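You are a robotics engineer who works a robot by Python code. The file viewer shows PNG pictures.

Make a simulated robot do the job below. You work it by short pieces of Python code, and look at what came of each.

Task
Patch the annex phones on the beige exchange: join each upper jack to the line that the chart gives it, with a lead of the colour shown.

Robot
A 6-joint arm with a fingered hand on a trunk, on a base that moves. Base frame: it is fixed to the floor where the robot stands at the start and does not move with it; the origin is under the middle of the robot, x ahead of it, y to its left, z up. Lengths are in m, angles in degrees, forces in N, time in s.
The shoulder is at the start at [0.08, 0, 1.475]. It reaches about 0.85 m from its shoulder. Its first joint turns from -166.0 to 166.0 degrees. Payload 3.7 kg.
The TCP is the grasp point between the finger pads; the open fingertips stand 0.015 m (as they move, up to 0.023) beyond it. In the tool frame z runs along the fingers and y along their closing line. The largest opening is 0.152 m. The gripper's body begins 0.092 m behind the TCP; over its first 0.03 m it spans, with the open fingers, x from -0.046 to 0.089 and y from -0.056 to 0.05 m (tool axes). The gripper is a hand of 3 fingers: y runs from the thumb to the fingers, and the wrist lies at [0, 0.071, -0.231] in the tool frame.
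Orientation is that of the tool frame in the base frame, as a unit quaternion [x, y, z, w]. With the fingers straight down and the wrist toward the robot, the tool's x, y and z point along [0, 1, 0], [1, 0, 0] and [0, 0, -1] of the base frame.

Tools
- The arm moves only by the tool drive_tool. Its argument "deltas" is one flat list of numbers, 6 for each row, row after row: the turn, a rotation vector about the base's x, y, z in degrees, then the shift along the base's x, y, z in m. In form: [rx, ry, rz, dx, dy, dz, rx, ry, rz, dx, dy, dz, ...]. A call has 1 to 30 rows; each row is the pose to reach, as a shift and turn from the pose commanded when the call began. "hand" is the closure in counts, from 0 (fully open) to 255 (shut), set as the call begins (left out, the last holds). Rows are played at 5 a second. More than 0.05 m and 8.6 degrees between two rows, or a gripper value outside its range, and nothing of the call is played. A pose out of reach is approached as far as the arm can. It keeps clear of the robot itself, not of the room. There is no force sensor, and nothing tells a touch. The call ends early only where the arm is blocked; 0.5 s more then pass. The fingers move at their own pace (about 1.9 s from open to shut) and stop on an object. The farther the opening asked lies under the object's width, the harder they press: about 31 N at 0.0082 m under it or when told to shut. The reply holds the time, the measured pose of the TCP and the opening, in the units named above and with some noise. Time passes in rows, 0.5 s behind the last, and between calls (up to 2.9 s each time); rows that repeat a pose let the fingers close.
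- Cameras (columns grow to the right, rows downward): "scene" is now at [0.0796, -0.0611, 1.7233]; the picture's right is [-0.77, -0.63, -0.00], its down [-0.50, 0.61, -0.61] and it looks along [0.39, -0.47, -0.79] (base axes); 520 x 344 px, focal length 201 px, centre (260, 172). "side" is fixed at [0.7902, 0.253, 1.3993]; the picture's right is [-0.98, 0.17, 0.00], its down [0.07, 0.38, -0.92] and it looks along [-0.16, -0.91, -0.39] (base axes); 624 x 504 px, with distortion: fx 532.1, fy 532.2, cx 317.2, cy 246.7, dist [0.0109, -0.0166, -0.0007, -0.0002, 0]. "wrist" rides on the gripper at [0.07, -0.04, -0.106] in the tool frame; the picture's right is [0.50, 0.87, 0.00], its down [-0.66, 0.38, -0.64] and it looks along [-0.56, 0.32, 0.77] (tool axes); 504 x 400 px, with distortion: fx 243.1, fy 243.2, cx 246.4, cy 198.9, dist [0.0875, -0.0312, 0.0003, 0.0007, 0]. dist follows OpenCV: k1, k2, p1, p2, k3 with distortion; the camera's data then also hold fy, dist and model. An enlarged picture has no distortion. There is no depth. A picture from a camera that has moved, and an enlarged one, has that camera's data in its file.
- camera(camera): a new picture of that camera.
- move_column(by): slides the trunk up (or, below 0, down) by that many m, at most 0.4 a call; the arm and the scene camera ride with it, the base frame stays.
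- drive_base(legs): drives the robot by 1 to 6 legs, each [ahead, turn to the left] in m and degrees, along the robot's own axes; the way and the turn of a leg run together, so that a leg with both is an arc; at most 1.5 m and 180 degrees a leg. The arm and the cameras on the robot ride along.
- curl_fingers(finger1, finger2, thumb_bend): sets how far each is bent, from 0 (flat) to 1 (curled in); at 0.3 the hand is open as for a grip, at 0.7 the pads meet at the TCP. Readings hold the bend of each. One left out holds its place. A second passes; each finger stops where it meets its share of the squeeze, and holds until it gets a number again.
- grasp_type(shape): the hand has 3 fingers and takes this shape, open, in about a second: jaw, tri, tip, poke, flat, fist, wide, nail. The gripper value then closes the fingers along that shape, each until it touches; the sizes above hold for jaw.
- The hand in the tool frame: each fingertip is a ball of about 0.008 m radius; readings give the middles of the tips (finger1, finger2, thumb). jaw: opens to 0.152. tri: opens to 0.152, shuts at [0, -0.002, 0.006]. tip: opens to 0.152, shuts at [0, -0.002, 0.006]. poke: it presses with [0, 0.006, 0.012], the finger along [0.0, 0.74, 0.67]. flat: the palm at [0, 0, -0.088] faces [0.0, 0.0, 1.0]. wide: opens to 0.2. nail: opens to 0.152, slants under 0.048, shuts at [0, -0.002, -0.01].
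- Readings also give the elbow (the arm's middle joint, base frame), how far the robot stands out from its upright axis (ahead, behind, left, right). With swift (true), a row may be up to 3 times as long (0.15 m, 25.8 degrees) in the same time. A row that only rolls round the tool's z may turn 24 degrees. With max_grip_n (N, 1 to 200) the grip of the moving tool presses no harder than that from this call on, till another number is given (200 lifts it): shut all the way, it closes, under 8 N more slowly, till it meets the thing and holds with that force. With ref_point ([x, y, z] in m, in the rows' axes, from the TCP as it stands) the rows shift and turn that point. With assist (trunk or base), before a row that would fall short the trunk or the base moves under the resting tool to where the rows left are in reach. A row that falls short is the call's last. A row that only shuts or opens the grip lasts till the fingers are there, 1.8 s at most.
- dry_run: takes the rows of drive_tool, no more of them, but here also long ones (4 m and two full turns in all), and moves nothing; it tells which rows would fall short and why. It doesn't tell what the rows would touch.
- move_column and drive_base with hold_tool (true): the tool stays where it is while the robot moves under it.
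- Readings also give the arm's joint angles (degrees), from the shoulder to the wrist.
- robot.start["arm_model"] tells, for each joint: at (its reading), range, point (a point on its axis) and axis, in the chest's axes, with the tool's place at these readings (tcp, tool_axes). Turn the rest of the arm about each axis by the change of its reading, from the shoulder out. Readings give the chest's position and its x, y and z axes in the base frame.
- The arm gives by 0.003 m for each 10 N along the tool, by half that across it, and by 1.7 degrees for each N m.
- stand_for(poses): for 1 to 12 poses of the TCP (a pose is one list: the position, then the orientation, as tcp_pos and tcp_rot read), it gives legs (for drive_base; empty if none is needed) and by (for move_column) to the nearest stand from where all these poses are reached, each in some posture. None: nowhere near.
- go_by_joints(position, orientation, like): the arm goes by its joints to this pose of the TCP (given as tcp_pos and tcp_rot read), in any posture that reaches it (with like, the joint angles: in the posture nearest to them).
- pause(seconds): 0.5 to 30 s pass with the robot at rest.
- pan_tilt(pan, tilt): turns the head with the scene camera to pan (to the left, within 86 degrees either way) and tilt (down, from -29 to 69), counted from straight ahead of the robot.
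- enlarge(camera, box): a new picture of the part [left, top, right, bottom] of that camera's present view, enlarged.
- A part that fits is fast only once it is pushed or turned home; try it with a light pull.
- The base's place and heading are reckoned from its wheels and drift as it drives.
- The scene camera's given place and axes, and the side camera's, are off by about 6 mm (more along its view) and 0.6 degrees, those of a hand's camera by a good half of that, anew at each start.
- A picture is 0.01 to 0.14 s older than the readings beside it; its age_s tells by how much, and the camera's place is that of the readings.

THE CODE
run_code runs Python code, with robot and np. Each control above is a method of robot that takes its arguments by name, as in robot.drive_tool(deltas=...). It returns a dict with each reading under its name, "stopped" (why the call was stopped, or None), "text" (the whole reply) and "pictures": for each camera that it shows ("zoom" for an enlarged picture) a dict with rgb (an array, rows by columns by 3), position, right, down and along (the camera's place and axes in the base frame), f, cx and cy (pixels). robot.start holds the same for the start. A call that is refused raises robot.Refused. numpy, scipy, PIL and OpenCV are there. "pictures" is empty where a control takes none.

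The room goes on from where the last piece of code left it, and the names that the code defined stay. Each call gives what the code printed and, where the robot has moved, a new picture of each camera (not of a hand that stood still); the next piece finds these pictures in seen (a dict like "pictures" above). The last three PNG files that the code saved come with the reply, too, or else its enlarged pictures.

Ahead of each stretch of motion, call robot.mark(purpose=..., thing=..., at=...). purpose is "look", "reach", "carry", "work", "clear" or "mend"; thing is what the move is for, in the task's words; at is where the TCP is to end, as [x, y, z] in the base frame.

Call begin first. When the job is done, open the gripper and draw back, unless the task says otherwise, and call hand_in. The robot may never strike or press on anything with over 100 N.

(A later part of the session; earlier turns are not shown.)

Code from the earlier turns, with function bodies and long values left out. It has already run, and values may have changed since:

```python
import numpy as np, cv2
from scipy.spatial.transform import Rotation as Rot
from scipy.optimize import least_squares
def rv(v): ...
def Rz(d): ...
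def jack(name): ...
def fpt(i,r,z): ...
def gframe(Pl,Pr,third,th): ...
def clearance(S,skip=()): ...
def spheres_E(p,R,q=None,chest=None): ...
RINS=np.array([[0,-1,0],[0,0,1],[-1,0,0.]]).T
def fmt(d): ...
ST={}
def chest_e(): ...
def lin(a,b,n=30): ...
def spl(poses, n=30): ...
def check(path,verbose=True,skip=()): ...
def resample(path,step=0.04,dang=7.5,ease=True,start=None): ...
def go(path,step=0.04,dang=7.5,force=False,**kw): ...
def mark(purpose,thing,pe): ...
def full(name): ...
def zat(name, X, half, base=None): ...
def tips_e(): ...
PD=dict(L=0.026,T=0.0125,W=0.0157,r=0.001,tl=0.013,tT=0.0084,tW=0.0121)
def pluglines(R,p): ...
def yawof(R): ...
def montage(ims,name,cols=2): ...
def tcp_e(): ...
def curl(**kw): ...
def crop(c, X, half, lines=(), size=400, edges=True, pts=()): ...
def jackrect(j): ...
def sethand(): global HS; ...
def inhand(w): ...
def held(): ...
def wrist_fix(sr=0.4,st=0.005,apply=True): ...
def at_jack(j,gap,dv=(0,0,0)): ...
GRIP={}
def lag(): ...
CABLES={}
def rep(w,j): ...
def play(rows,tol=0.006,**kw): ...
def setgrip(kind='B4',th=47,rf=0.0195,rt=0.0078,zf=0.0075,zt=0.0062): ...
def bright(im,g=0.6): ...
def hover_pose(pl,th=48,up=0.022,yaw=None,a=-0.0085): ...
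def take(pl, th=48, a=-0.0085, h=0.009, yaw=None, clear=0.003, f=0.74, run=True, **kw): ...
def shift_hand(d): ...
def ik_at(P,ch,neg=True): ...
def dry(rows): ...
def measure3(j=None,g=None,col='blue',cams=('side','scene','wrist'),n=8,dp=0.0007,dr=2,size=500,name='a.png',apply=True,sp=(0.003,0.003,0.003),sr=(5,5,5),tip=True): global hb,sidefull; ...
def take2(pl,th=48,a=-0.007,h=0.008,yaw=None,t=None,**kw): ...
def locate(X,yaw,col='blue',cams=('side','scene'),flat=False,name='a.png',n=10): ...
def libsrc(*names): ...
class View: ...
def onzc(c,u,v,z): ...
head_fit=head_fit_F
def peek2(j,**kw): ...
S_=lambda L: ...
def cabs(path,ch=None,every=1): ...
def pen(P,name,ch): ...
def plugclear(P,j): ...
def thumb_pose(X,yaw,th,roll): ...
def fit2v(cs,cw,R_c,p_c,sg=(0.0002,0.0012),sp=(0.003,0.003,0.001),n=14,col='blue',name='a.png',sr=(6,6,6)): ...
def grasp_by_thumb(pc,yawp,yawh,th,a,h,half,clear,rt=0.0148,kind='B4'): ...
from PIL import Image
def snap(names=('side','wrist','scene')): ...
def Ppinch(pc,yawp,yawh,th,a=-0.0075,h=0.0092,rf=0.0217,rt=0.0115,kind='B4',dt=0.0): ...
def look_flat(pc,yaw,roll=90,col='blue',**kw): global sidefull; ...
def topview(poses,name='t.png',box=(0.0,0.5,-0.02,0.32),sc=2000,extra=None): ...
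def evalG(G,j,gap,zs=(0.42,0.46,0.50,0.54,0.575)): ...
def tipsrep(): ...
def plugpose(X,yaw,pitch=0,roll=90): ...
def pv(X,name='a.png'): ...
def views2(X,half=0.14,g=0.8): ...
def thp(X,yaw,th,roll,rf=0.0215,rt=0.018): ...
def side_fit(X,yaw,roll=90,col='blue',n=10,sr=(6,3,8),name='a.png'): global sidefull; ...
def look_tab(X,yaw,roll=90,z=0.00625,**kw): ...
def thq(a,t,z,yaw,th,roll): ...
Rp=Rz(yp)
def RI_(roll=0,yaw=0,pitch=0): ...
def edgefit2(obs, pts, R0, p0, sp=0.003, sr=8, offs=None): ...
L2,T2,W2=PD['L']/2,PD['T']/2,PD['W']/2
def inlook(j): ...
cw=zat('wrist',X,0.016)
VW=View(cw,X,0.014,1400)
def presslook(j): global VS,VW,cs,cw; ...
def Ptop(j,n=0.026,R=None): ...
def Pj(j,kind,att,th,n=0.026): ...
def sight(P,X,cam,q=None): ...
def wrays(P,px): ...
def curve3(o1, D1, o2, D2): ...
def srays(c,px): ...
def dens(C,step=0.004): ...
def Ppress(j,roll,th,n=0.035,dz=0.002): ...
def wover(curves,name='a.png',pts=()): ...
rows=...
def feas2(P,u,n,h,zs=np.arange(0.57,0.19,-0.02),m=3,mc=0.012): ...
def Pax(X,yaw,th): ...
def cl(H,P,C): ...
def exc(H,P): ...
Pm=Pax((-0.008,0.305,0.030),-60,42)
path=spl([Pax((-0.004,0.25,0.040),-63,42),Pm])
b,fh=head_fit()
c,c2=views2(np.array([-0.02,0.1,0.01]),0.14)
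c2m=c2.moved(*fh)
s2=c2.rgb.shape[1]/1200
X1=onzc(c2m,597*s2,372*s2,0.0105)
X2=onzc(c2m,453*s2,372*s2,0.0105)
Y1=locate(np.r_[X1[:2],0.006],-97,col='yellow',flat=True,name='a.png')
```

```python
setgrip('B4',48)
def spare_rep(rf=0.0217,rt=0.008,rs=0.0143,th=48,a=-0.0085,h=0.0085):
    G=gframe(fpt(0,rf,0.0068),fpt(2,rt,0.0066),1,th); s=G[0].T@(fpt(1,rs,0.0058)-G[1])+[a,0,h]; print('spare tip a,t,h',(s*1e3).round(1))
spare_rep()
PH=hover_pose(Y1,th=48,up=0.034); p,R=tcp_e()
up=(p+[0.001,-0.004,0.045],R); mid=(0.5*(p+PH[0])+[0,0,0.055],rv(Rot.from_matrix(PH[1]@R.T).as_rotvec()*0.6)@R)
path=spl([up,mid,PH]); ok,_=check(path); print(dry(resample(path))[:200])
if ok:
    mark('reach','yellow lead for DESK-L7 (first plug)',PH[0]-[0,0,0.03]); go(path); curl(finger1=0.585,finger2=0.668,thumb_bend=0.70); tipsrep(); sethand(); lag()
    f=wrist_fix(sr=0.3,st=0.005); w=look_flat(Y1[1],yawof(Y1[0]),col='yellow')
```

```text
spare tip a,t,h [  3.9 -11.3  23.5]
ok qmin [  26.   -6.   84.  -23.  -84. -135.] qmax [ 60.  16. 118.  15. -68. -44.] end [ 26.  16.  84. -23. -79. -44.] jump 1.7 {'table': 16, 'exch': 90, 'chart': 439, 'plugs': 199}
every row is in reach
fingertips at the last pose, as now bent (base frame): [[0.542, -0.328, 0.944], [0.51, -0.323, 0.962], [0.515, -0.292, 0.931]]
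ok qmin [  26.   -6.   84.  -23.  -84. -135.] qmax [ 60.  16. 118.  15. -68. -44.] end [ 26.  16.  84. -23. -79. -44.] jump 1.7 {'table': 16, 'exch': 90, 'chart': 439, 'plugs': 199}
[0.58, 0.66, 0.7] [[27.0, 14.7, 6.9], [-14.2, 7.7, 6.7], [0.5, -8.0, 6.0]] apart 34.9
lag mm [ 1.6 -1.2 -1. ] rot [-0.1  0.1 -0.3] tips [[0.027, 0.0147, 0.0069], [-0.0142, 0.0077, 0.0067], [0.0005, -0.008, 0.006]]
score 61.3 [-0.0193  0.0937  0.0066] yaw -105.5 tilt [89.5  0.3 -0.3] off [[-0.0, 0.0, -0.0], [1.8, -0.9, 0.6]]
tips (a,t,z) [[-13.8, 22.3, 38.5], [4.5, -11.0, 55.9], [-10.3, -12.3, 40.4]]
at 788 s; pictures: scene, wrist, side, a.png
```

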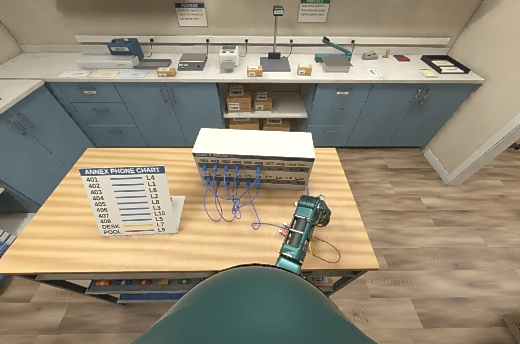

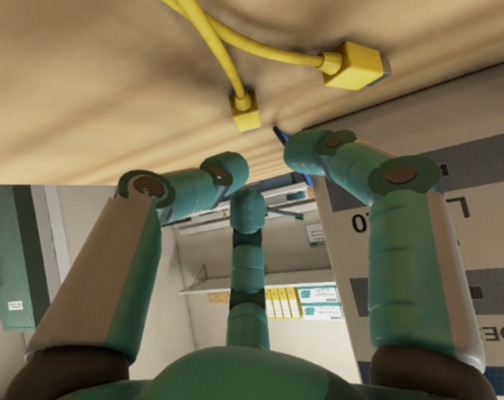

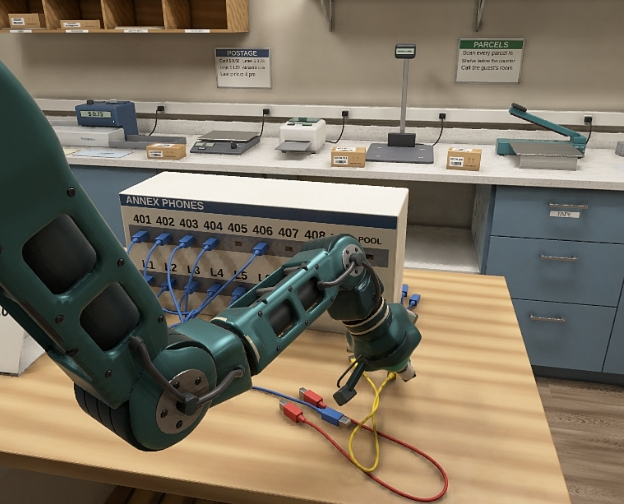

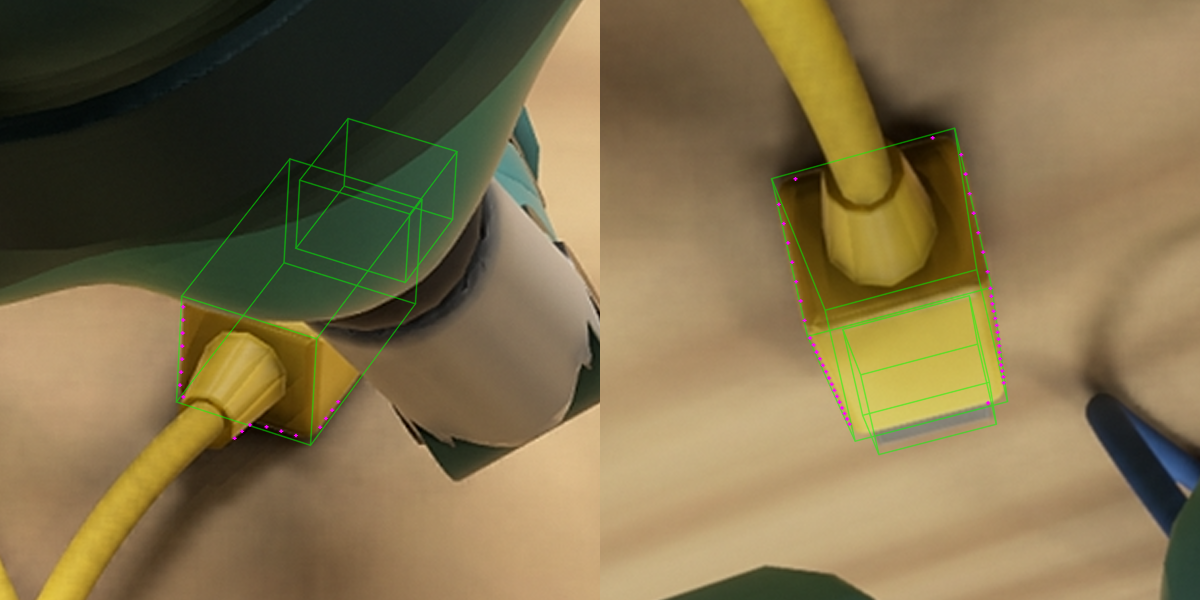

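```python
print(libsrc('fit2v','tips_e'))
rows=take(w,th=48,a=-0.0085,h=0.0085,run=False)
T0=np.array(ST['r']['fingertips']); Rp=Rz(yawof(w[0]))
for P in rows: print((((T0@P[1].T+P[0]-np.r_[w[1][:2],0])@Rp)*1e3).round(1).tolist())
```

```text
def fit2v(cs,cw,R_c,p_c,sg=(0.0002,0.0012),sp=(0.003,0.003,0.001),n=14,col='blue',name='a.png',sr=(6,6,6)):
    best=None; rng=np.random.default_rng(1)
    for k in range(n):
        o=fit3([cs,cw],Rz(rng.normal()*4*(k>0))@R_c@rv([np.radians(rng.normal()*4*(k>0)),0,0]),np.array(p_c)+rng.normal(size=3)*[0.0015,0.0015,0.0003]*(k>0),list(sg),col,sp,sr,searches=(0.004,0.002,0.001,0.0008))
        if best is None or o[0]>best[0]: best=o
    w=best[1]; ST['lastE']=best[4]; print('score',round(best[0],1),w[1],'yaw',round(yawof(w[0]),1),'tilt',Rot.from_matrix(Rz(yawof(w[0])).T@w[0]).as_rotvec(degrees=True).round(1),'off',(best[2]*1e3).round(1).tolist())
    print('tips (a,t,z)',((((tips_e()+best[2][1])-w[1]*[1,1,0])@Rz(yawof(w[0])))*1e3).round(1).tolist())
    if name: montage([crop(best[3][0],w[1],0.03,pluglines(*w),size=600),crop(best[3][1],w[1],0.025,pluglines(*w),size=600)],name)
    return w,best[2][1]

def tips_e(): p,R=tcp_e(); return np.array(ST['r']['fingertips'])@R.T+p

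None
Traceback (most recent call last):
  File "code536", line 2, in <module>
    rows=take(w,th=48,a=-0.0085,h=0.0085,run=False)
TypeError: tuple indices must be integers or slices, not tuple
at 788 s; pictures: none, as the robot has not moved
```

```python
pl,off=w; shift_hand(off*[0.8,0.8,0.6])
rows=take(pl,th=48,a=-0.0085,h=0.0085,run=False)
T0=np.array(ST['r']['fingertips']); Rp=Rz(yawof(pl[0]))
for P in rows: print((((T0@P[1].T+P[0]-np.r_[pl[1][:2],0])@Rp)*1e3).round(1).tolist())
```

```text
ok qmin [ 25.  16.  77. -24. -79. -43.] qmax [ 26.  16.  83. -23. -73. -40.] end [ 25.  16.  77. -24. -73. -40.] jump 2.5 {'table': -1, 'exch': 89, 'chart': 436, 'plugs': 196}
[[-12.3, 19.0, 34.5], [5.7, -14.5, 51.9], [-9.2, -15.7, 36.4]]
[[-11.6, 17.8, 24.1], [6.2, -15.8, 41.5], [-8.7, -17.0, 26.0]]
[[-11.6, 17.8, 13.1], [6.2, -15.8, 30.5], [-8.7, -17.0, 15.0]]
[[-11.6, 17.8, 7.8], [6.2, -15.8, 25.2], [-8.7, -17.0, 9.6]]
[[-11.6, 20.2, 6.8], [6.2, -13.4, 24.2], [-8.7, -14.6, 8.7]]
at 788 s; pictures: none, as the robot has not moved
```

```python
take2(pl,th=48,a=-0.008,h=0.009); tipsrep()
w,off=look_flat(held()[1],yawof(pl[0]),col='yellow')
```

```text
ok qmin [ 25.  16.  76. -24. -79. -43.] qmax [ 26.  17.  83. -23. -73. -40.] end [ 25.  16.  76. -24. -73. -40.] jump 2.5 {'table': 0, 'exch': 89, 'chart': 436, 'plugs': 196}
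lag mm [-0.5  0.9  1.3] rot [-0.1  0.1 -0.2] tips [[0.027, 0.0147, 0.0069], [-0.0142, 0.0077, 0.0067], [0.0005, -0.008, 0.006]]
balls (a,t,height) mm  left [-11.1  20.2   7. ] right [ -8.2 -14.6   8.9] tucked [  6.7 -13.4  24.4]
bend [0.63, 0.66, 0.7] [[0.0184, 0.011, 0.008], [-0.0142, 0.0077, 0.0067], [0.0005, -0.008, 0.006]] tips apart 26.2
[0.63, 0.66, 0.7] [[18.4, 11.0, 8.0], [-14.2, 7.7, 6.7], [0.5, -8.0, 6.0]] apart 26.2
score 15.4 [-0.0196  0.0944  0.0046] yaw -104.6 tilt [91.4  6.  -6.2] off [[0.0, 0.0, 0.0], [1.1, -0.8, 0.3]]
tips (a,t,z) [[-6.2, 13.5, 9.3], [7.6, -11.7, 25.1], [-7.3, -12.7, 9.5]]
at 791 s; pictures: scene, wrist, side, a.png
```

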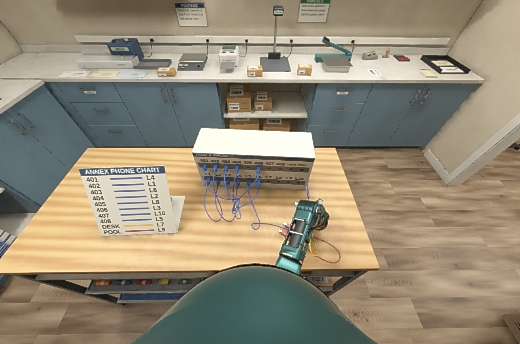

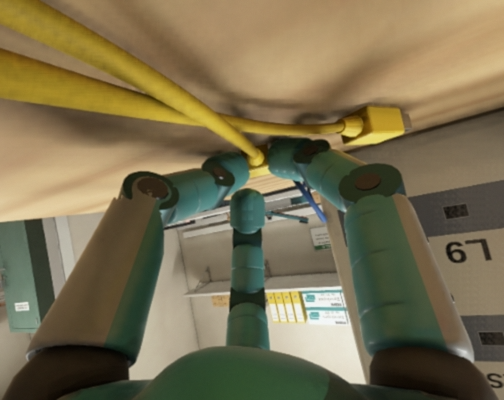

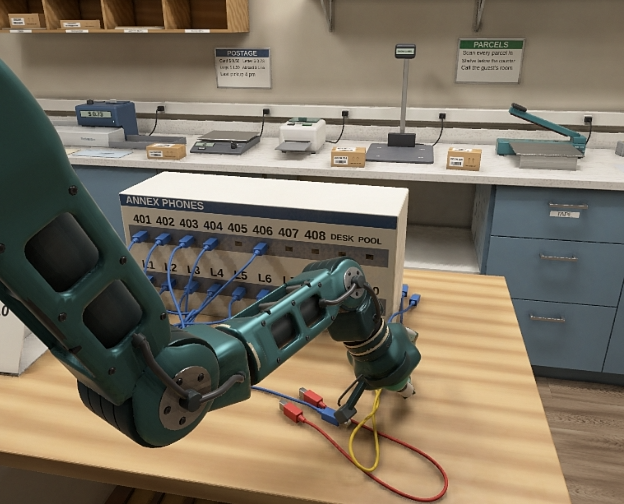

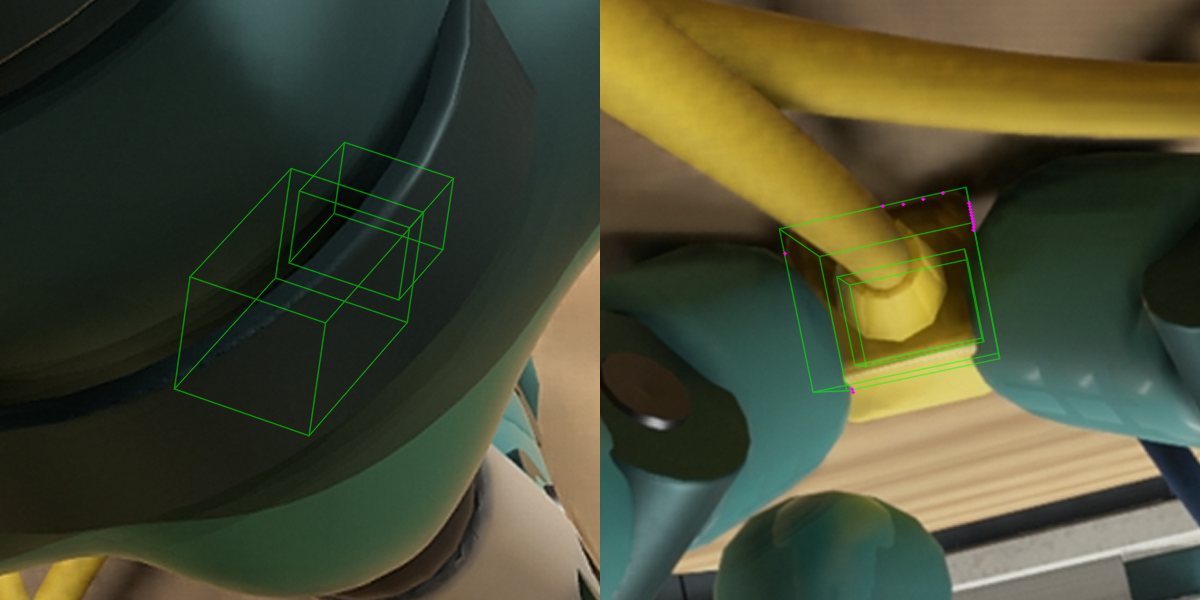

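```python
ST['RI']=RINS; sethand()
Fst=dens([(0.225,0.035,0.0625),(0.219,0.055,0.06),(0.222,0.085,0.058),(0.25,0.12,0.055),(0.28,0.145,0.05),(0.31,0.17,0.04)]); CABLES['F']=Fst[::2]
for gap in (0.012,0,-0.009):
    P=at_jack('L7',gap); S=spheres_E(*P,None,chest_e()); Dm=np.linalg.norm(S[:,None,:3]-Fst[None],axis=2)-S[:,3:4]; i,k=np.unravel_index(Dm.argmin(),Dm.shape)
    print(gap,ik_at(P,chest_e()).round(),plugclear(P,'L6'),plugclear(P,'406'),round(1e3*Dm.min()),i,Fst[k].round(3),S[i].round(3),fmt(clearance(spheres_E(*P,ik_at(P,chest_e()),chest_e()))))
p,R=tcp_e(); PJ=at_jack('L7',0.008); PV=at_jack('L7',0.045,(-0.012,0,0.018))
path=spl([(p+[0.002,0.002,0.03],R),(p+[0.06,0.0,0.085],rv(Rot.from_matrix(PJ[1]@R.T).as_rotvec()*0.5)@R),PV,PJ]); print(check(path),cabs(path,every=4))
```

```text
0.012 [  1.  19.  85. -25. -86. -36.] (21, 10) (53, 18) 10 8 [0.218 0.062 0.059] [0.204 0.063 0.074 0.01 ] {'table': 57, 'exch': 24, 'chart': 309, 'plugs': 17}
0 [  2.  21.  82. -25. -85. -36.] (14, 8) (50, 18) 10 8 [0.219 0.054 0.06 ] [0.204 0.051 0.074 0.01 ] {'table': 57, 'exch': 12, 'chart': 307, 'plugs': 10}
-0.009 [  2.  23.  79. -25. -84. -36.] (10, 8) (50, 17) 11 8 [0.221 0.046 0.061] [0.204 0.042 0.074 0.01 ] {'table': 57, 'exch': 3, 'chart': 306, 'plugs': 4}
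ok qmin [  2.  12.  77. -25. -92. -49.] qmax [ 25.  20. 101. -22. -74. -36.] end [  2.  20.  84. -25. -86. -36.] jump 0.9 {'table': 3, 'exch': 20, 'chart': 309, 'plugs': 15}
(np.True_, {'table': np.float64(0.0032699771550218464), 'exch': np.float64(0.01975480317714267), 'chart': np.float64(0.30873681818903215), 'plugs': np.float64(0.01465140341108632)}) {'D': 34, 'F': 14, 'B': 94, 'E': 49, 'F2': 108, 'C': 95}
at 791 s; pictures: none, as the robot has not moved
```

```python
mark('carry','yellow lead for DESK-L7 to jack L7',at_jack('L7',-0.0085)[0]); go(path,step=0.03); lag(); tipsrep()
f=wrist_fix(sr=0.25,st=0.004)
w=measure3('L7',col='yellow',cams=('side','wrist'),apply=False,size=900)
```

```text
ok qmin [  2.  12.  77. -25. -92. -49.] qmax [ 25.  20. 101. -22. -74. -36.] end [  2.  20.  84. -25. -86. -36.] jump 0.9 {'table': 3, 'exch': 20, 'chart': 309, 'plugs': 15}
lag mm [-1.8  1.6  1. ] rot [-0.  -0.2 -0.1] tips [[0.0184, 0.011, 0.008], [-0.0142, 0.0077, 0.0067], [-0.0002, -0.0081, 0.0068]]
[0.63, 0.66, 0.7] [[18.4, 11.0, 8.0], [-14.2, 7.7, 6.7], [-0.2, -8.1, 6.8]] apart 26.7
face: n 7 inl 7 med 0.35 rot [-0.2  -0.23  0.  ] shift mm [-0.68  0.83  0.02]
score 22.6 n [24] med 0.25 offsets [[-0.0, -0.0, 0.0], [-0.0, -0.2, 0.0]]
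   tip-jack [-0.29 16.01  0.16] angles [ 1.2  1.  -1.6]
   pinch in plug [[-0.1, 1.8, -13.3], [-0.3, 2.0, 13.4]]
at 794 s; pictures: scene, wrist, side, a.png
```

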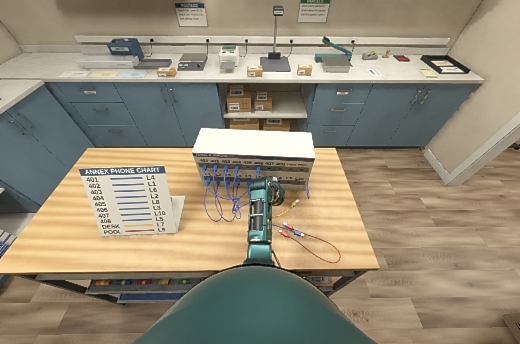

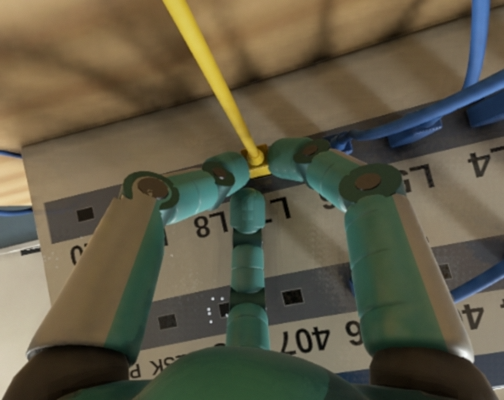

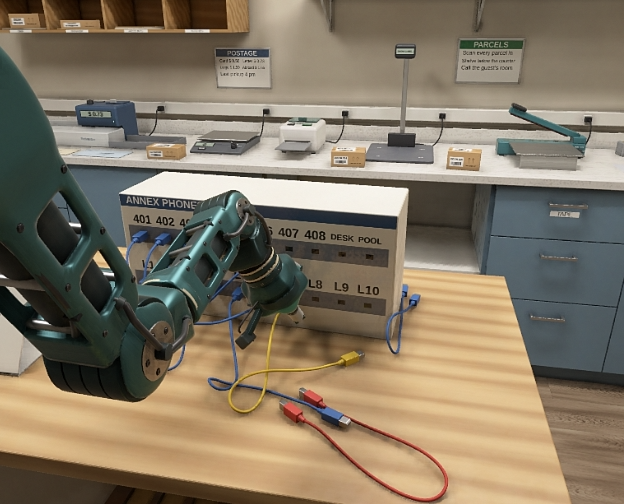

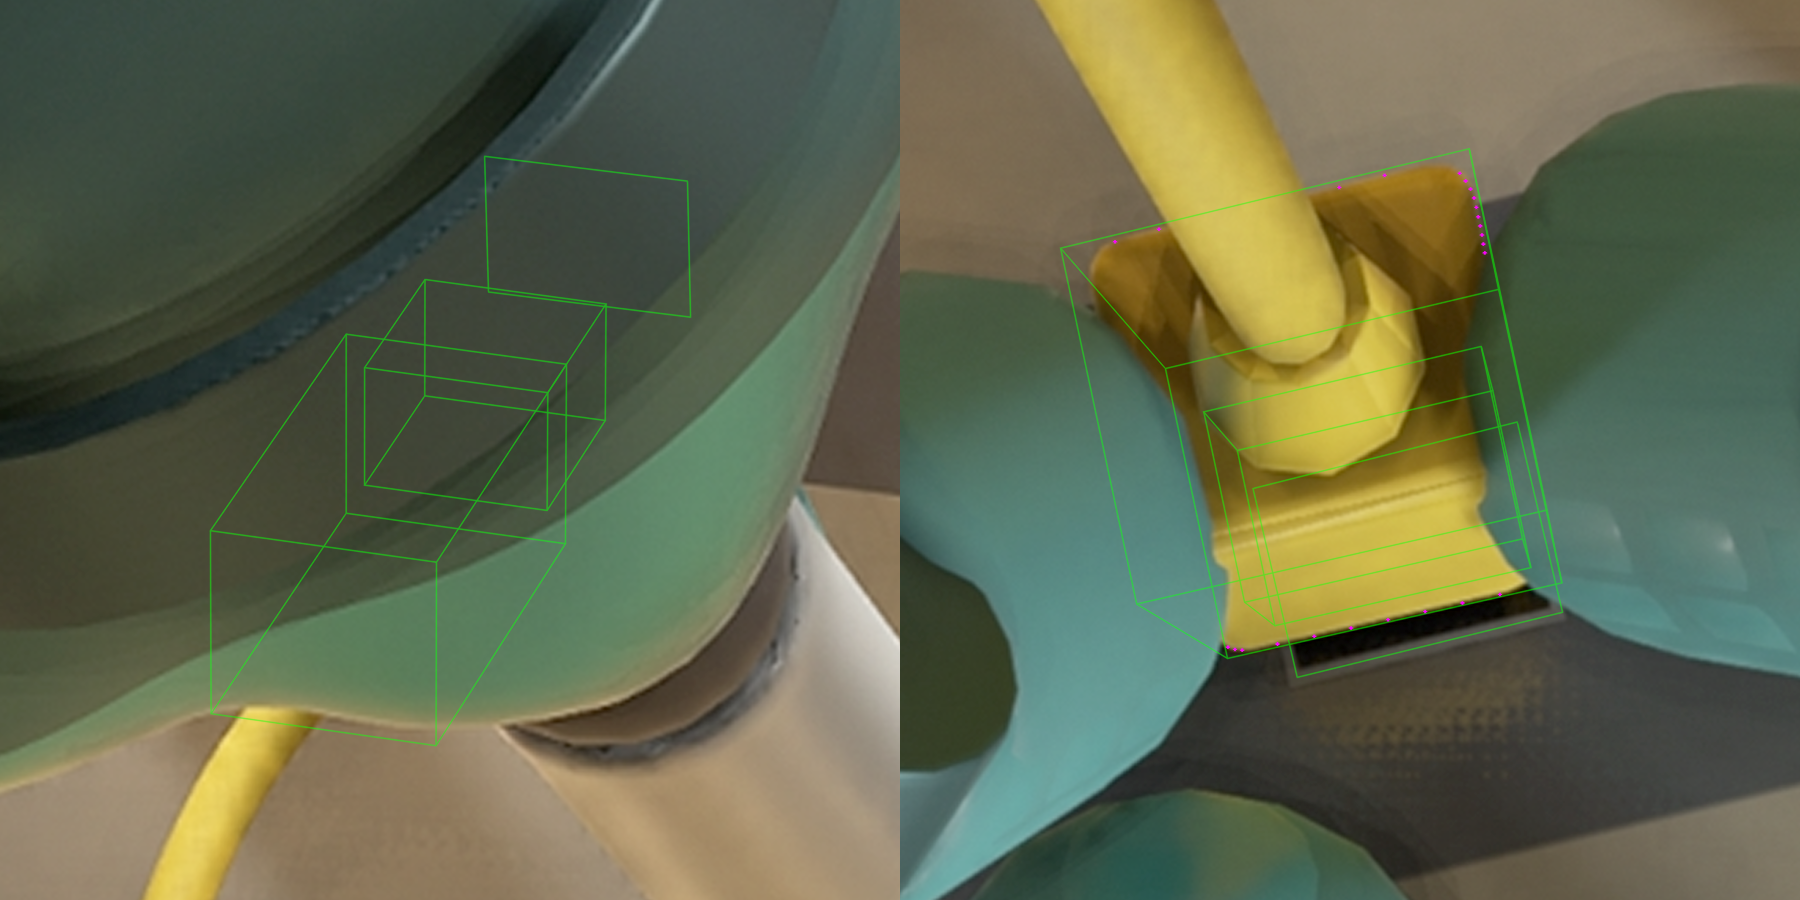

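```python
g=held(); rep(g,'L7')
def wbig(g,half=0.012,gam=0.6):
    global cw,VW
    X=g[1]-g[0][:,0]*0.003; cw=zat('wrist',X,half+0.002); VW=View(cw,X,half,1400)
    Image.fromarray(bright(crop(cw,X,half,size=1400,edges=False),gam)).save('a.png')
wbig(g)
b,fh=head_fit(verbose=False,skip=('L7',)); hb=b.moved(*fh); Xs=g[1]+g[0][:,0]*0.015
ch_=zat('scene',Xs,0.03,hb).moved(*fh)
montage([bright(crop(cw,VW.X,0.012,pluglines(*g)+jackrect('L7'),size=800,edges=False),0.6),bright(crop(ch_,Xs,0.04,pluglines(*g)+jackrect('L7'),size=800,edges=False),0.6)],'b.png')
J=jack('L7'); print(VW.proj(np.array([J+[-0.0064,0,0.00455],J+[0.0064,0,0.00455],J+[-0.0071,0,0.00525],J+[0.0071,0,0.00525]])).round())
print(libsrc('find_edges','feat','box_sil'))
```

```text
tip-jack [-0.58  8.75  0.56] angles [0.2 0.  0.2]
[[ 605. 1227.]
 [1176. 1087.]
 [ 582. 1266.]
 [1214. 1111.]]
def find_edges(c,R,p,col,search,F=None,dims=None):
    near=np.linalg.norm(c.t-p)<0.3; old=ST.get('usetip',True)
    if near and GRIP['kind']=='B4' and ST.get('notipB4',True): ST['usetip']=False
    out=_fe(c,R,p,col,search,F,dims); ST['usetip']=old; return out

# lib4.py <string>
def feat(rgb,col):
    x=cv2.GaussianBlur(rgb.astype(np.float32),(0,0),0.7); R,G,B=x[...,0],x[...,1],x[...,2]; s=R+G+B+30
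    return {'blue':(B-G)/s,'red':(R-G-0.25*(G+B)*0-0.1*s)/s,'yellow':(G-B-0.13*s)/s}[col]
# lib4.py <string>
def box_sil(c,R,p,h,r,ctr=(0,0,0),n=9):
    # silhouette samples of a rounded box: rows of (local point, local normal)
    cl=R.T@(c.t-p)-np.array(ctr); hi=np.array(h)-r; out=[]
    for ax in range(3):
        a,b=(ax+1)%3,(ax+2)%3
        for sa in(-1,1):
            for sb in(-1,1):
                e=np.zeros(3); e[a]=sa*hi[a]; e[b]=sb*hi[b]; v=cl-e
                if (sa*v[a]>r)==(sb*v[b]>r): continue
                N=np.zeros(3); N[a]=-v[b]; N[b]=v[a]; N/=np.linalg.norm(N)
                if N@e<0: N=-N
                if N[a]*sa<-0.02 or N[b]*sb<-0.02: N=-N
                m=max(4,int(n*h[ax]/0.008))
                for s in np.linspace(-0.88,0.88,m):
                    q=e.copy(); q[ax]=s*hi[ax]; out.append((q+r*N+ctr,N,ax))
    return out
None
at 794 s; pictures: a.png, b.png
```

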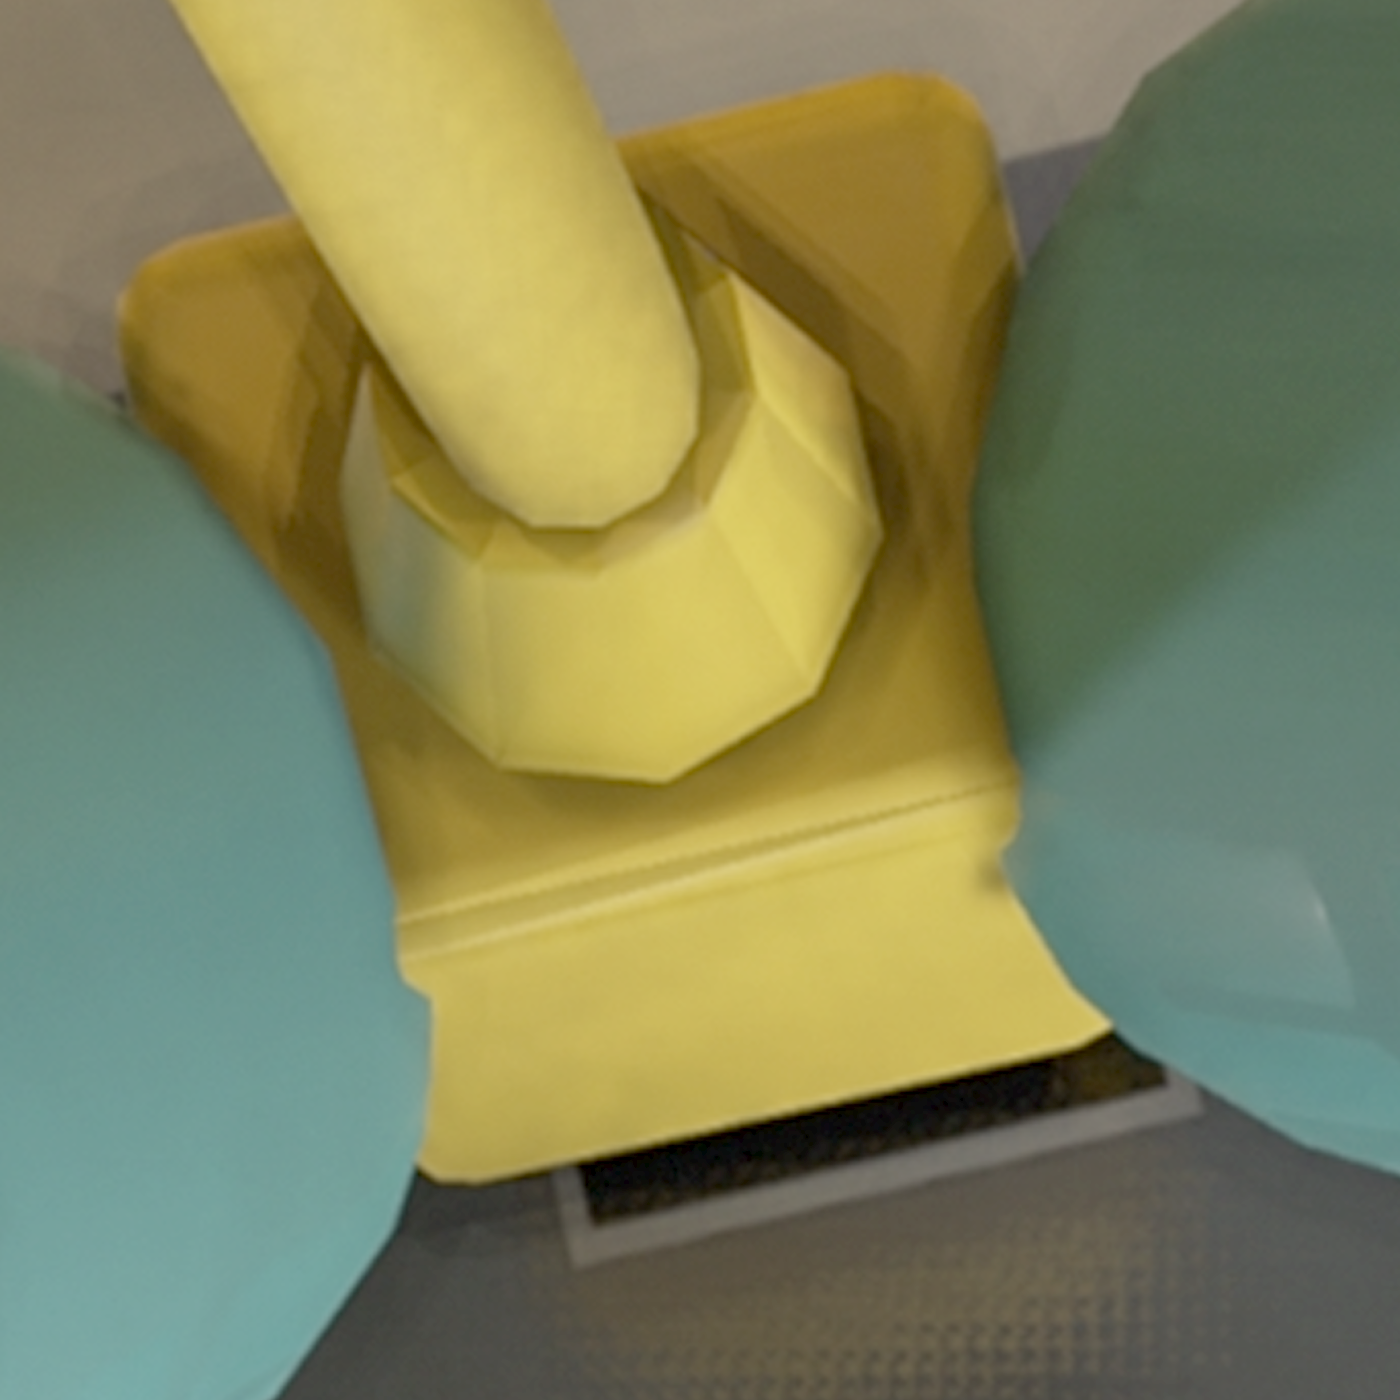

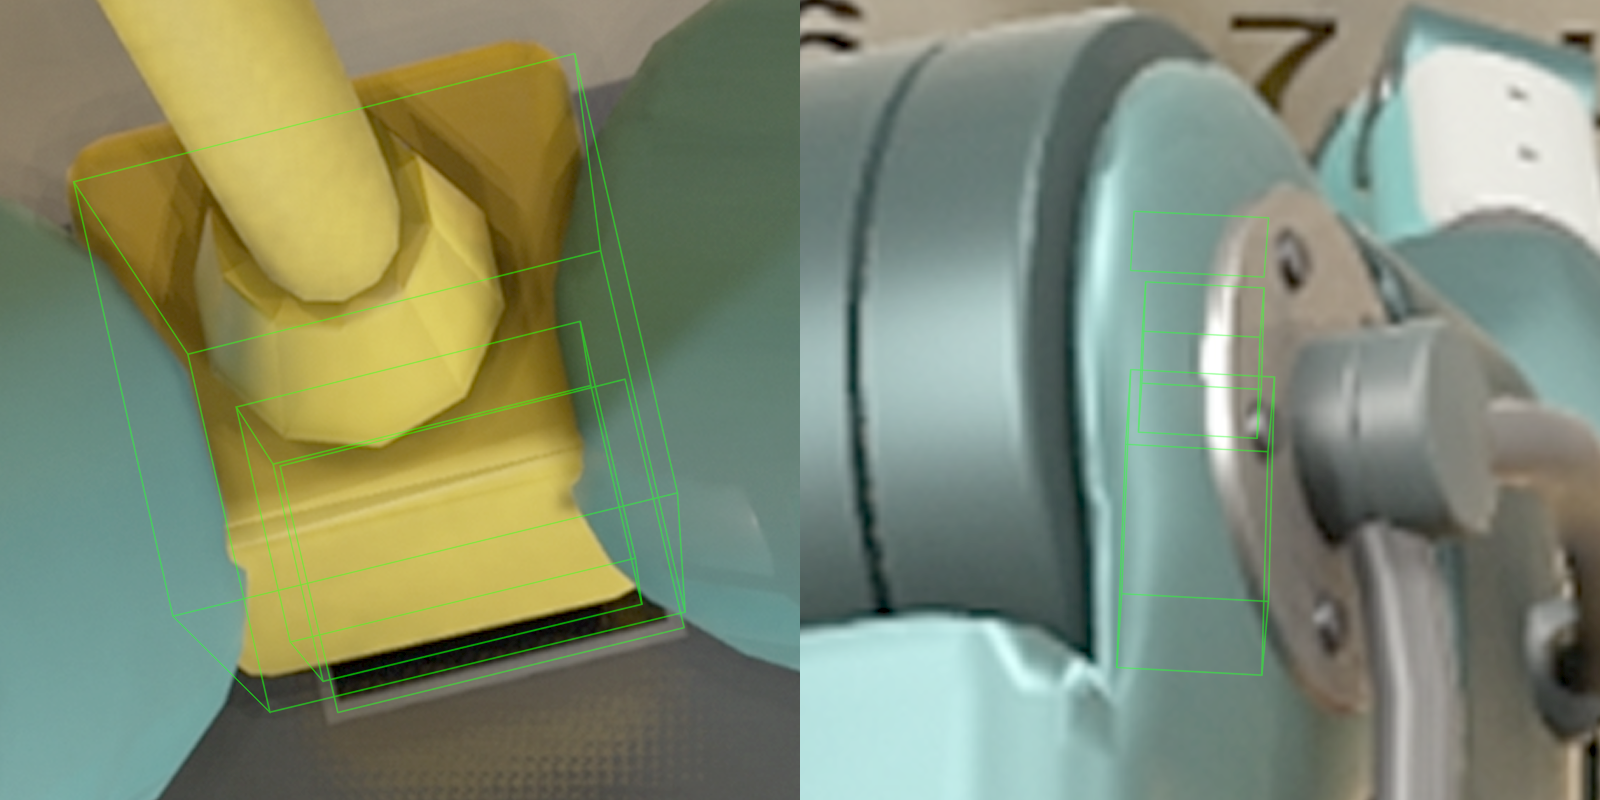

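```python
BOOT=dict(Rb=0.0042,Re=0.0027,l=0.009)
def wfit(V,g,j,base={},end={},edges={},rnd={},jk={},sp=(0.0015,0.002,0.002),free=False,extra=()):
    # base/end: vertex index (0 top, + toward +w) -> px ; edges: code -> px list, code like '-0-' hmm: 3 chars a,t,w with one '0' (the edge's direction)
    hi=np.array([L2,T2,W2])-0.001; sg={'+':1,'-':-1,'0':0}; px1=V.size/2/V.half*0.001
    def sil(v,R,p,code,o):
        s=np.array([sg[c] for c in code]); ax=code.index('0'); e=s*hi; cl=R.T@(v.c.t+o-p)-e; a,b=(ax+1)%3,(ax+2)%3
        N=np.zeros(3); N[a]=-cl[b]; N[b]=cl[a]; N/=np.linalg.norm(N); N*=np.sign(N@s); d=np.zeros(3); d[ax]=0.005
        return np.array([e+0.001*N-d,e+0.001*N+d])
    def res(x):
        R=g[0]@rv(x[:3]); p=g[1]+g[0]@x[3:6]; o=x[6:9]; Rb,Re,l=x[9:12]+[BOOT['Rb'],BOOT['Re'],BOOT['l']]; out=[]
        P=lambda q:V.proj(np.atleast_2d(q)@R.T+p-o)
        for D,r_,a in ((base,Rb,-L2),(end,Re,-L2-l)):
            for k,px in D.items(): out+=list((P([a,r_*np.cos(k*np.pi/5),r_*np.sin(k*np.pi/5)])[0]-px)/px1/0.08)
        for code,pts in edges.items():
            uv=P(sil(V,R,p,code,o)); d=uv[1]-uv[0]; d/=np.linalg.norm(d); out+=[((np.array(q)-uv[0])@[-d[1],d[0]])/px1/0.06 for q in pts]
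        for s,px in rnd.items():
            q=sil(V,R,p,'++0',o).mean(0); q[2]=s*hi[2]; uv=P(np.array([q,q+[0,0,0.001]])); d=uv[1]-uv[0]; d/=np.linalg.norm(d); out.append((np.array(px)-uv[0])@d/px1/0.2)
        for (su,sz,outer),px in jk.items(): out+=list((V.proj(np.array([jack(j)+[su*(0.0064+0.0007*outer),0,sz*(0.00455+0.0007*outer)]-o]))[0]-px)/px1/0.08)
        for v,code,pts in extra:
            C=sil(v,R,p,code,np.zeros(3)) if isinstance(code,str) else np.array(code); uv=v.proj(C@R.T+p); d=uv[1]-uv[0]; d/=np.linalg.norm(d); out+=[((np.array(q)-uv[0])@[-d[1],d[0]])/(v.size/2/v.half*0.001)/0.15 for q in pts]
        return np.r_[out,x[:3]/np.radians(6),x[3:6]/sp,x[6:9]/[0.0003,0.0004,0.0003],x[9:12]/([0.0005,0.0005,0.002] if free else [0.00003,0.00003,0.0002])]
    sol=least_squares(res,np.zeros(12),x_scale=np.r_[[0.02]*3,[0.001]*9]); x=sol.x; n=len(sol.fun)-12
    print('res',sol.fun[:n].round(1).tolist()); print('cam off',(x[6:9]*1e3).round(2),'boot',((x[9:]+list(BOOT.values()))*1e3).round(2),'sd',(np.sqrt(np.diag(np.linalg.inv(sol.jac.T@sol.jac)))[:6]*np.r_[[57.3]*3,[1e3]*3]).round(1))
    w=(g[0]@rv(x[:3]),g[1]+g[0]@x[3:6]); rep(w,j); T=tips_e()+x[6:9]; print('   pinch in plug',(((T[[GRIP['l'],GRIP['r']]]-w[1])@w[0])*1e3).round(1).tolist())
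    return w,x[6:9]
kw=dict(base={0:(666,783),1:(500,768),-1:(815,695),2:(372,645),-2:(882,532),3:(342,480),-3:(848,372)},end={0:(598,573),1:(478,557),-1:(708,507),2:(392,483),-2:(750,392),-3:(730,272)},
 edges={'--0':[(190,240),(290,215),(625,143),(880,73)],'-0+':[(118,330),(130,392)],'-0-':[(1003,170),(1018,250)],'++0':[(480,1183),(780,1113),(1070,1047)]},rnd={1:(470,1185),-1:(1075,1046)},
 jk={(-1,1,0):(593,1225),(1,1,0):(1168,1082),(-1,1,1):(577,1268),(1,1,1):(1203,1110)})
w,o=wfit(VW,g,'L7',free=True,**kw)
Image.fromarray(bright(crop(cw,VW.X,0.012,pluglines(w[0],w[1]-o),size=1000,edges=False),0.6)).save('a.png')
```

```text
res [0.3, -0.3, -0.1, -0.3, -0.2, 0.0, 0.7, 2.5, 0.2, 1.7, -0.2, 3.0, 0.0, 0.9, 0.5, -0.9, 0.3, 0.3, -0.4, -0.2, -0.5, -0.8, 1.3, 0.4, 0.2, 0.8, -1.5, -1.1, -3.1, -0.4, 1.0, 1.3, -1.9, -1.2, -0.5, 0.3, 0.7, 0.1, 1.8, 0.8, 0.2, -0.3, 0.8, -0.8, -0.8, 0.5, -0.2]
cam off [0.18 0.06 0.08] boot [4.36 2.9  9.94] sd [0.2 0.2 0.1 0.5 0.1 0.1]
   tip-jack [-1.19  7.65 -0.25] angles [ 1.2 -0.5  1.1]
   pinch in plug [[-8.8, 3.7, -13.6], [-8.3, 3.8, 13.1]]
at 794 s; pictures: a.png
```

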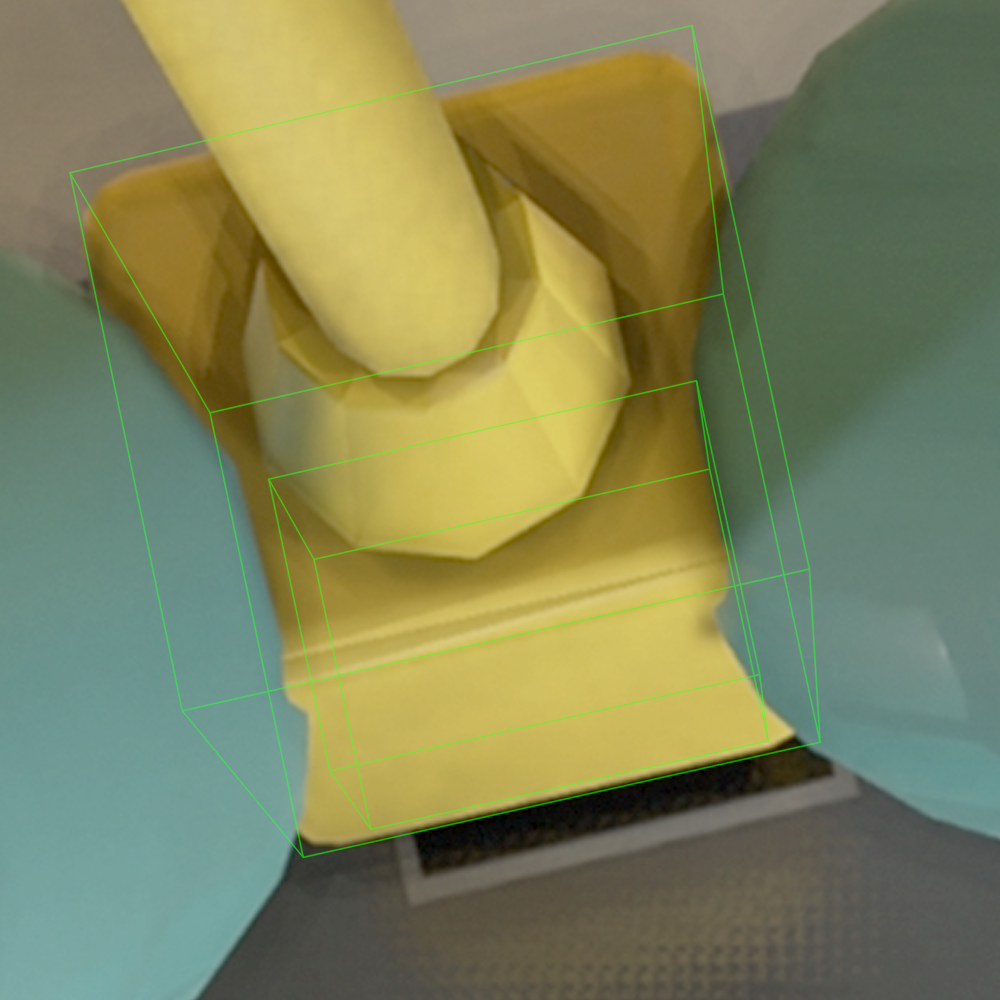

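```python
BOOT.update(Rb=0.00436,Re=0.0029,l=0.01)
def adopt(w,o):
    p,R=tcp_e(); ST['cmd']=(p+o,R); inhand(w)
def tipto(j,gap,dv=(0,0,0.0002)):
    w=held(); p,R=tcp_e(); return (p+jack(j)+[0,gap,0]+np.array(dv)-(w[1]+w[0][:,0]*(L2+PD['tl'])),R)
adopt(w,o); J=jack('L7')
mark('work','yellow lead for DESK-L7 into jack L7',tipto('L7',-0.009)[0])
P=tipto('L7',0.0018); p,R=tcp_e(); play([(p+(P[0]-p)*[1,0.6,1],R),P]); lag()
f=wrist_fix(sr=0.2,st=0.002); g=held(); rep(g,'L7'); wbig(g)
print(VW.proj(np.array([J+[-0.0064,0,0.00455],J+[0.0064,0,0.00455],J+[-0.0071,0,0.00525],J+[0.0071,0,0.00525]])).round())
def wpred(g,o=np.zeros(3)): print('boot top',VW.proj(np.array([[-L2,BOOT['Rb'],0]])@g[0].T+g[1]-o).round(),'front corners',VW.proj(np.array([[L2-0.0008,T2,W2-0.001],[L2-0.0008,T2,-W2+0.001]])@g[0].T+g[1]-o).round().tolist())
wpred(g)
```

```text
lag mm [-0.7 -0.1  0.3] rot [ 0.3 -0.1 -0. ] tips [[0.0184, 0.011, 0.008], [-0.0142, 0.0077, 0.0067], [-0.0002, -0.0081, 0.0068]]
face: n 7 inl 7 med 0.81 rot [ 0.02 -0.02  0.11] shift mm [-0.05 -0.61 -0.61]
   tip-jack [ 0.28  1.19 -0.47] angles [ 1.2 -0.4  1. ]
[[ 547. 1285.]
 [1144. 1138.]
 [ 523. 1325.]
 [1184. 1162.]]
boot top [[710. 839.]] front corners [[511.0, 1246.0], [1143.0, 1105.0]]
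at 794 s; pictures: scene, wrist, side, a.png
```

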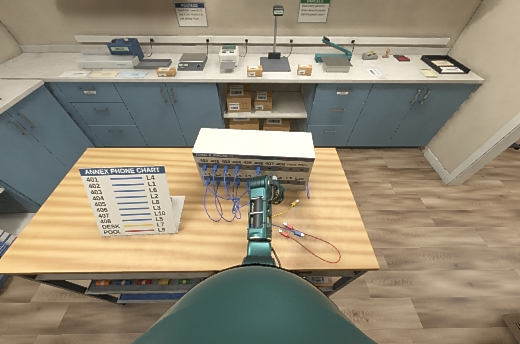

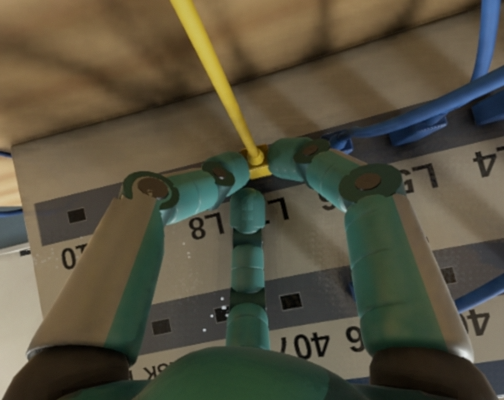

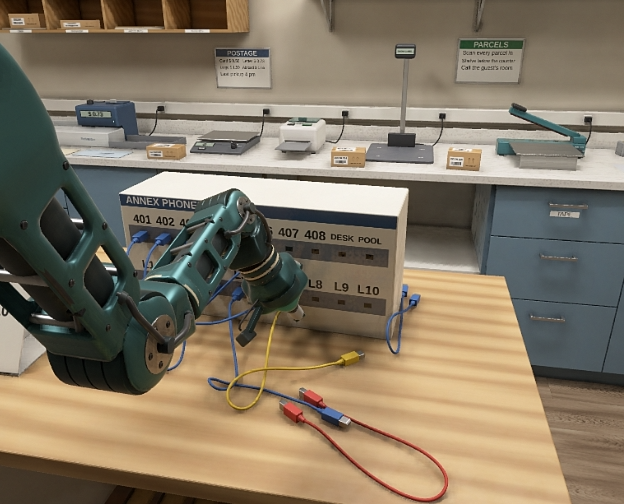

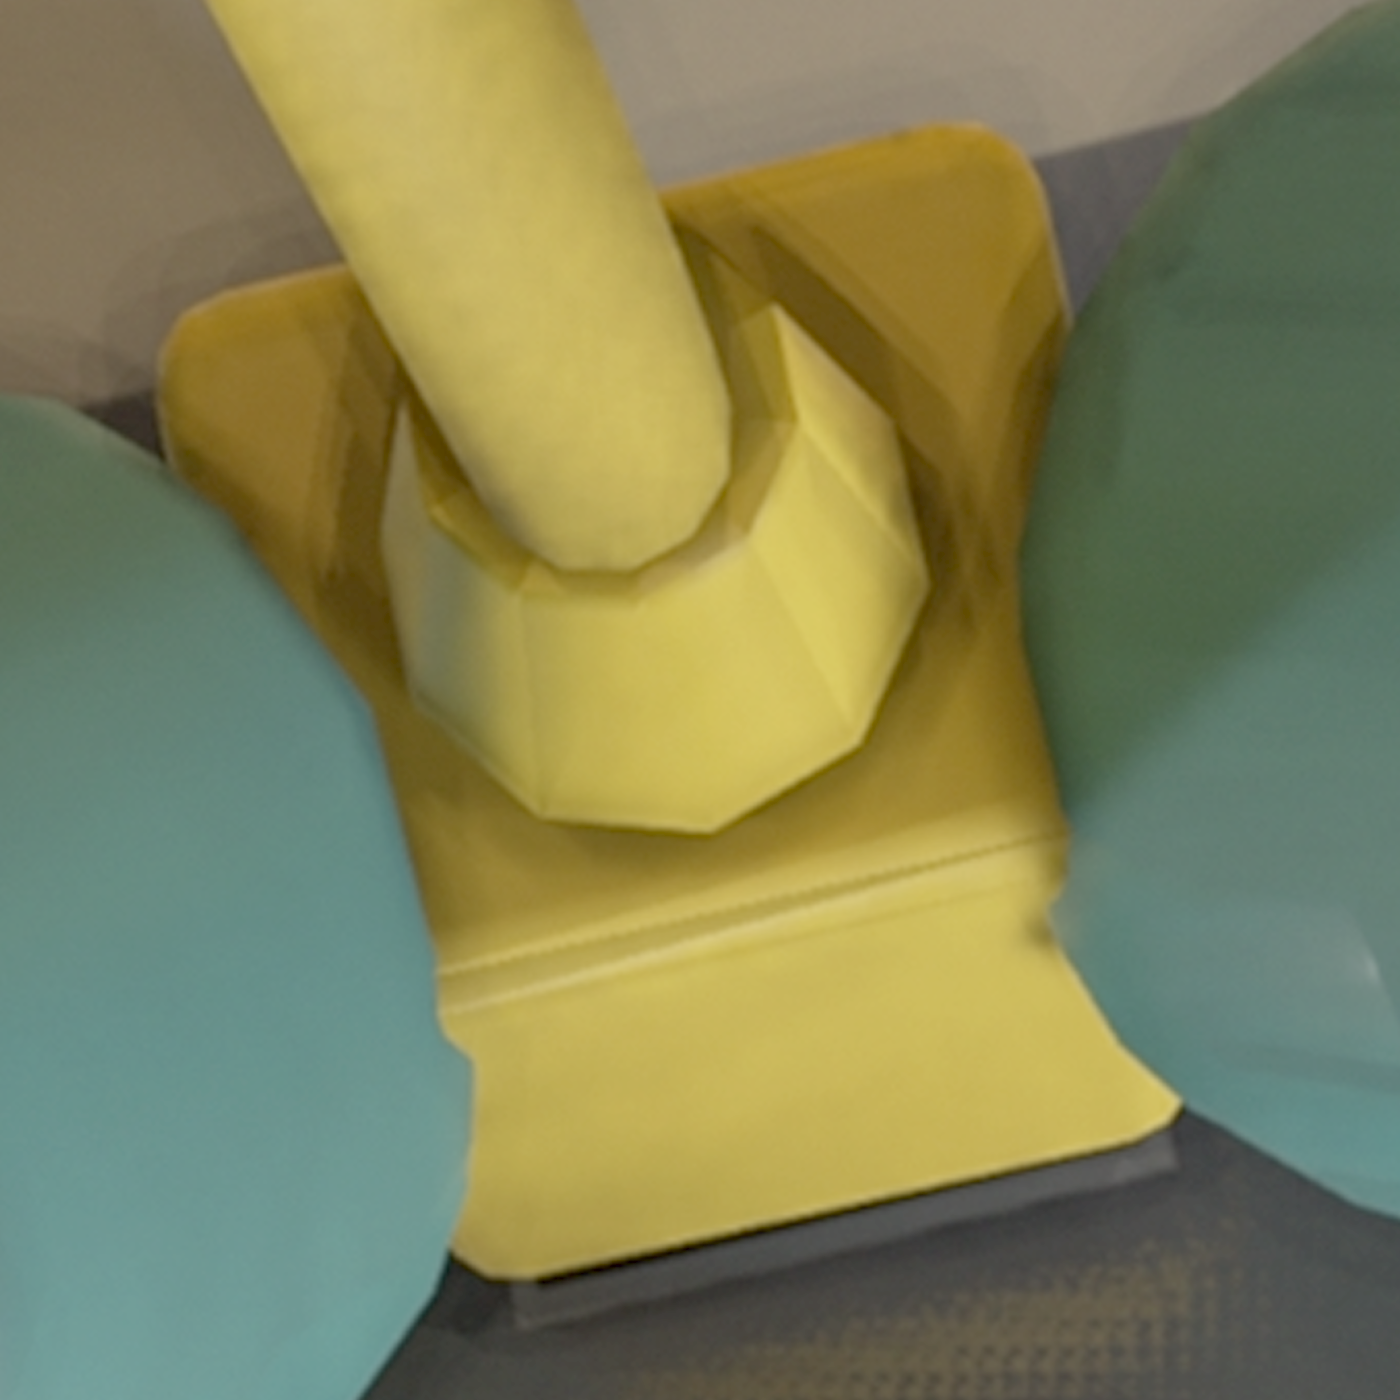

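```python
kw=dict(base={0:(710,833),1:(543,818),-1:(860,745),2:(413,695),-2:(928,583),3:(383,530),-3:(893,422)},end={0:(637,603),1:(518,590),-1:(748,537),2:(432,513),-2:(793,425),-3:(776,303)},
 edges={'--0':[(230,291),(345,263),(665,193),(925,125)],'-0+':[(158,385),(168,455)],'-0-':[(1045,205),(1068,310)],'++0':[(540,1279),(830,1211),(1130,1143)]},rnd={1:(520,1281),-1:(1138,1141)},
 jk={(-1,1,0):(537,1287),(-1,1,1):(518,1330),(1,1,1):(1177,1167)})
w,o=wfit(VW,g,'L7',sp=(0.0005,0.002,0.002),**kw)
```

```text
res [0.1, -0.1, -0.4, 0.0, -0.3, 0.1, 0.7, 2.8, 0.1, 1.5, -0.2, 3.2, 0.1, 0.9, 0.8, -0.8, 0.1, -0.2, -0.1, -0.2, -0.8, -0.6, 1.1, -0.2, -0.7, 0.6, -1.2, -1.0, -2.5, -0.7, 0.9, 2.2, -1.3, -1.3, -0.7, 0.2, 0.6, -0.3, 1.0, 0.7, 0.3, -0.5, -0.3, 0.0, -0.1]
cam off [ 0.16 -0.07 -0.05] boot [4.35 2.9  9.83] sd [0.2 0.2 0.1 0.4 0.1 0.1]
   tip-jack [0.38 1.32 0.66] angles [ 1.2 -0.5  2.8]
   pinch in plug [[-8.5, 3.5, -13.6], [-8.0, 3.7, 13.1]]
at 794 s; pictures: none, as the robot has not moved
```

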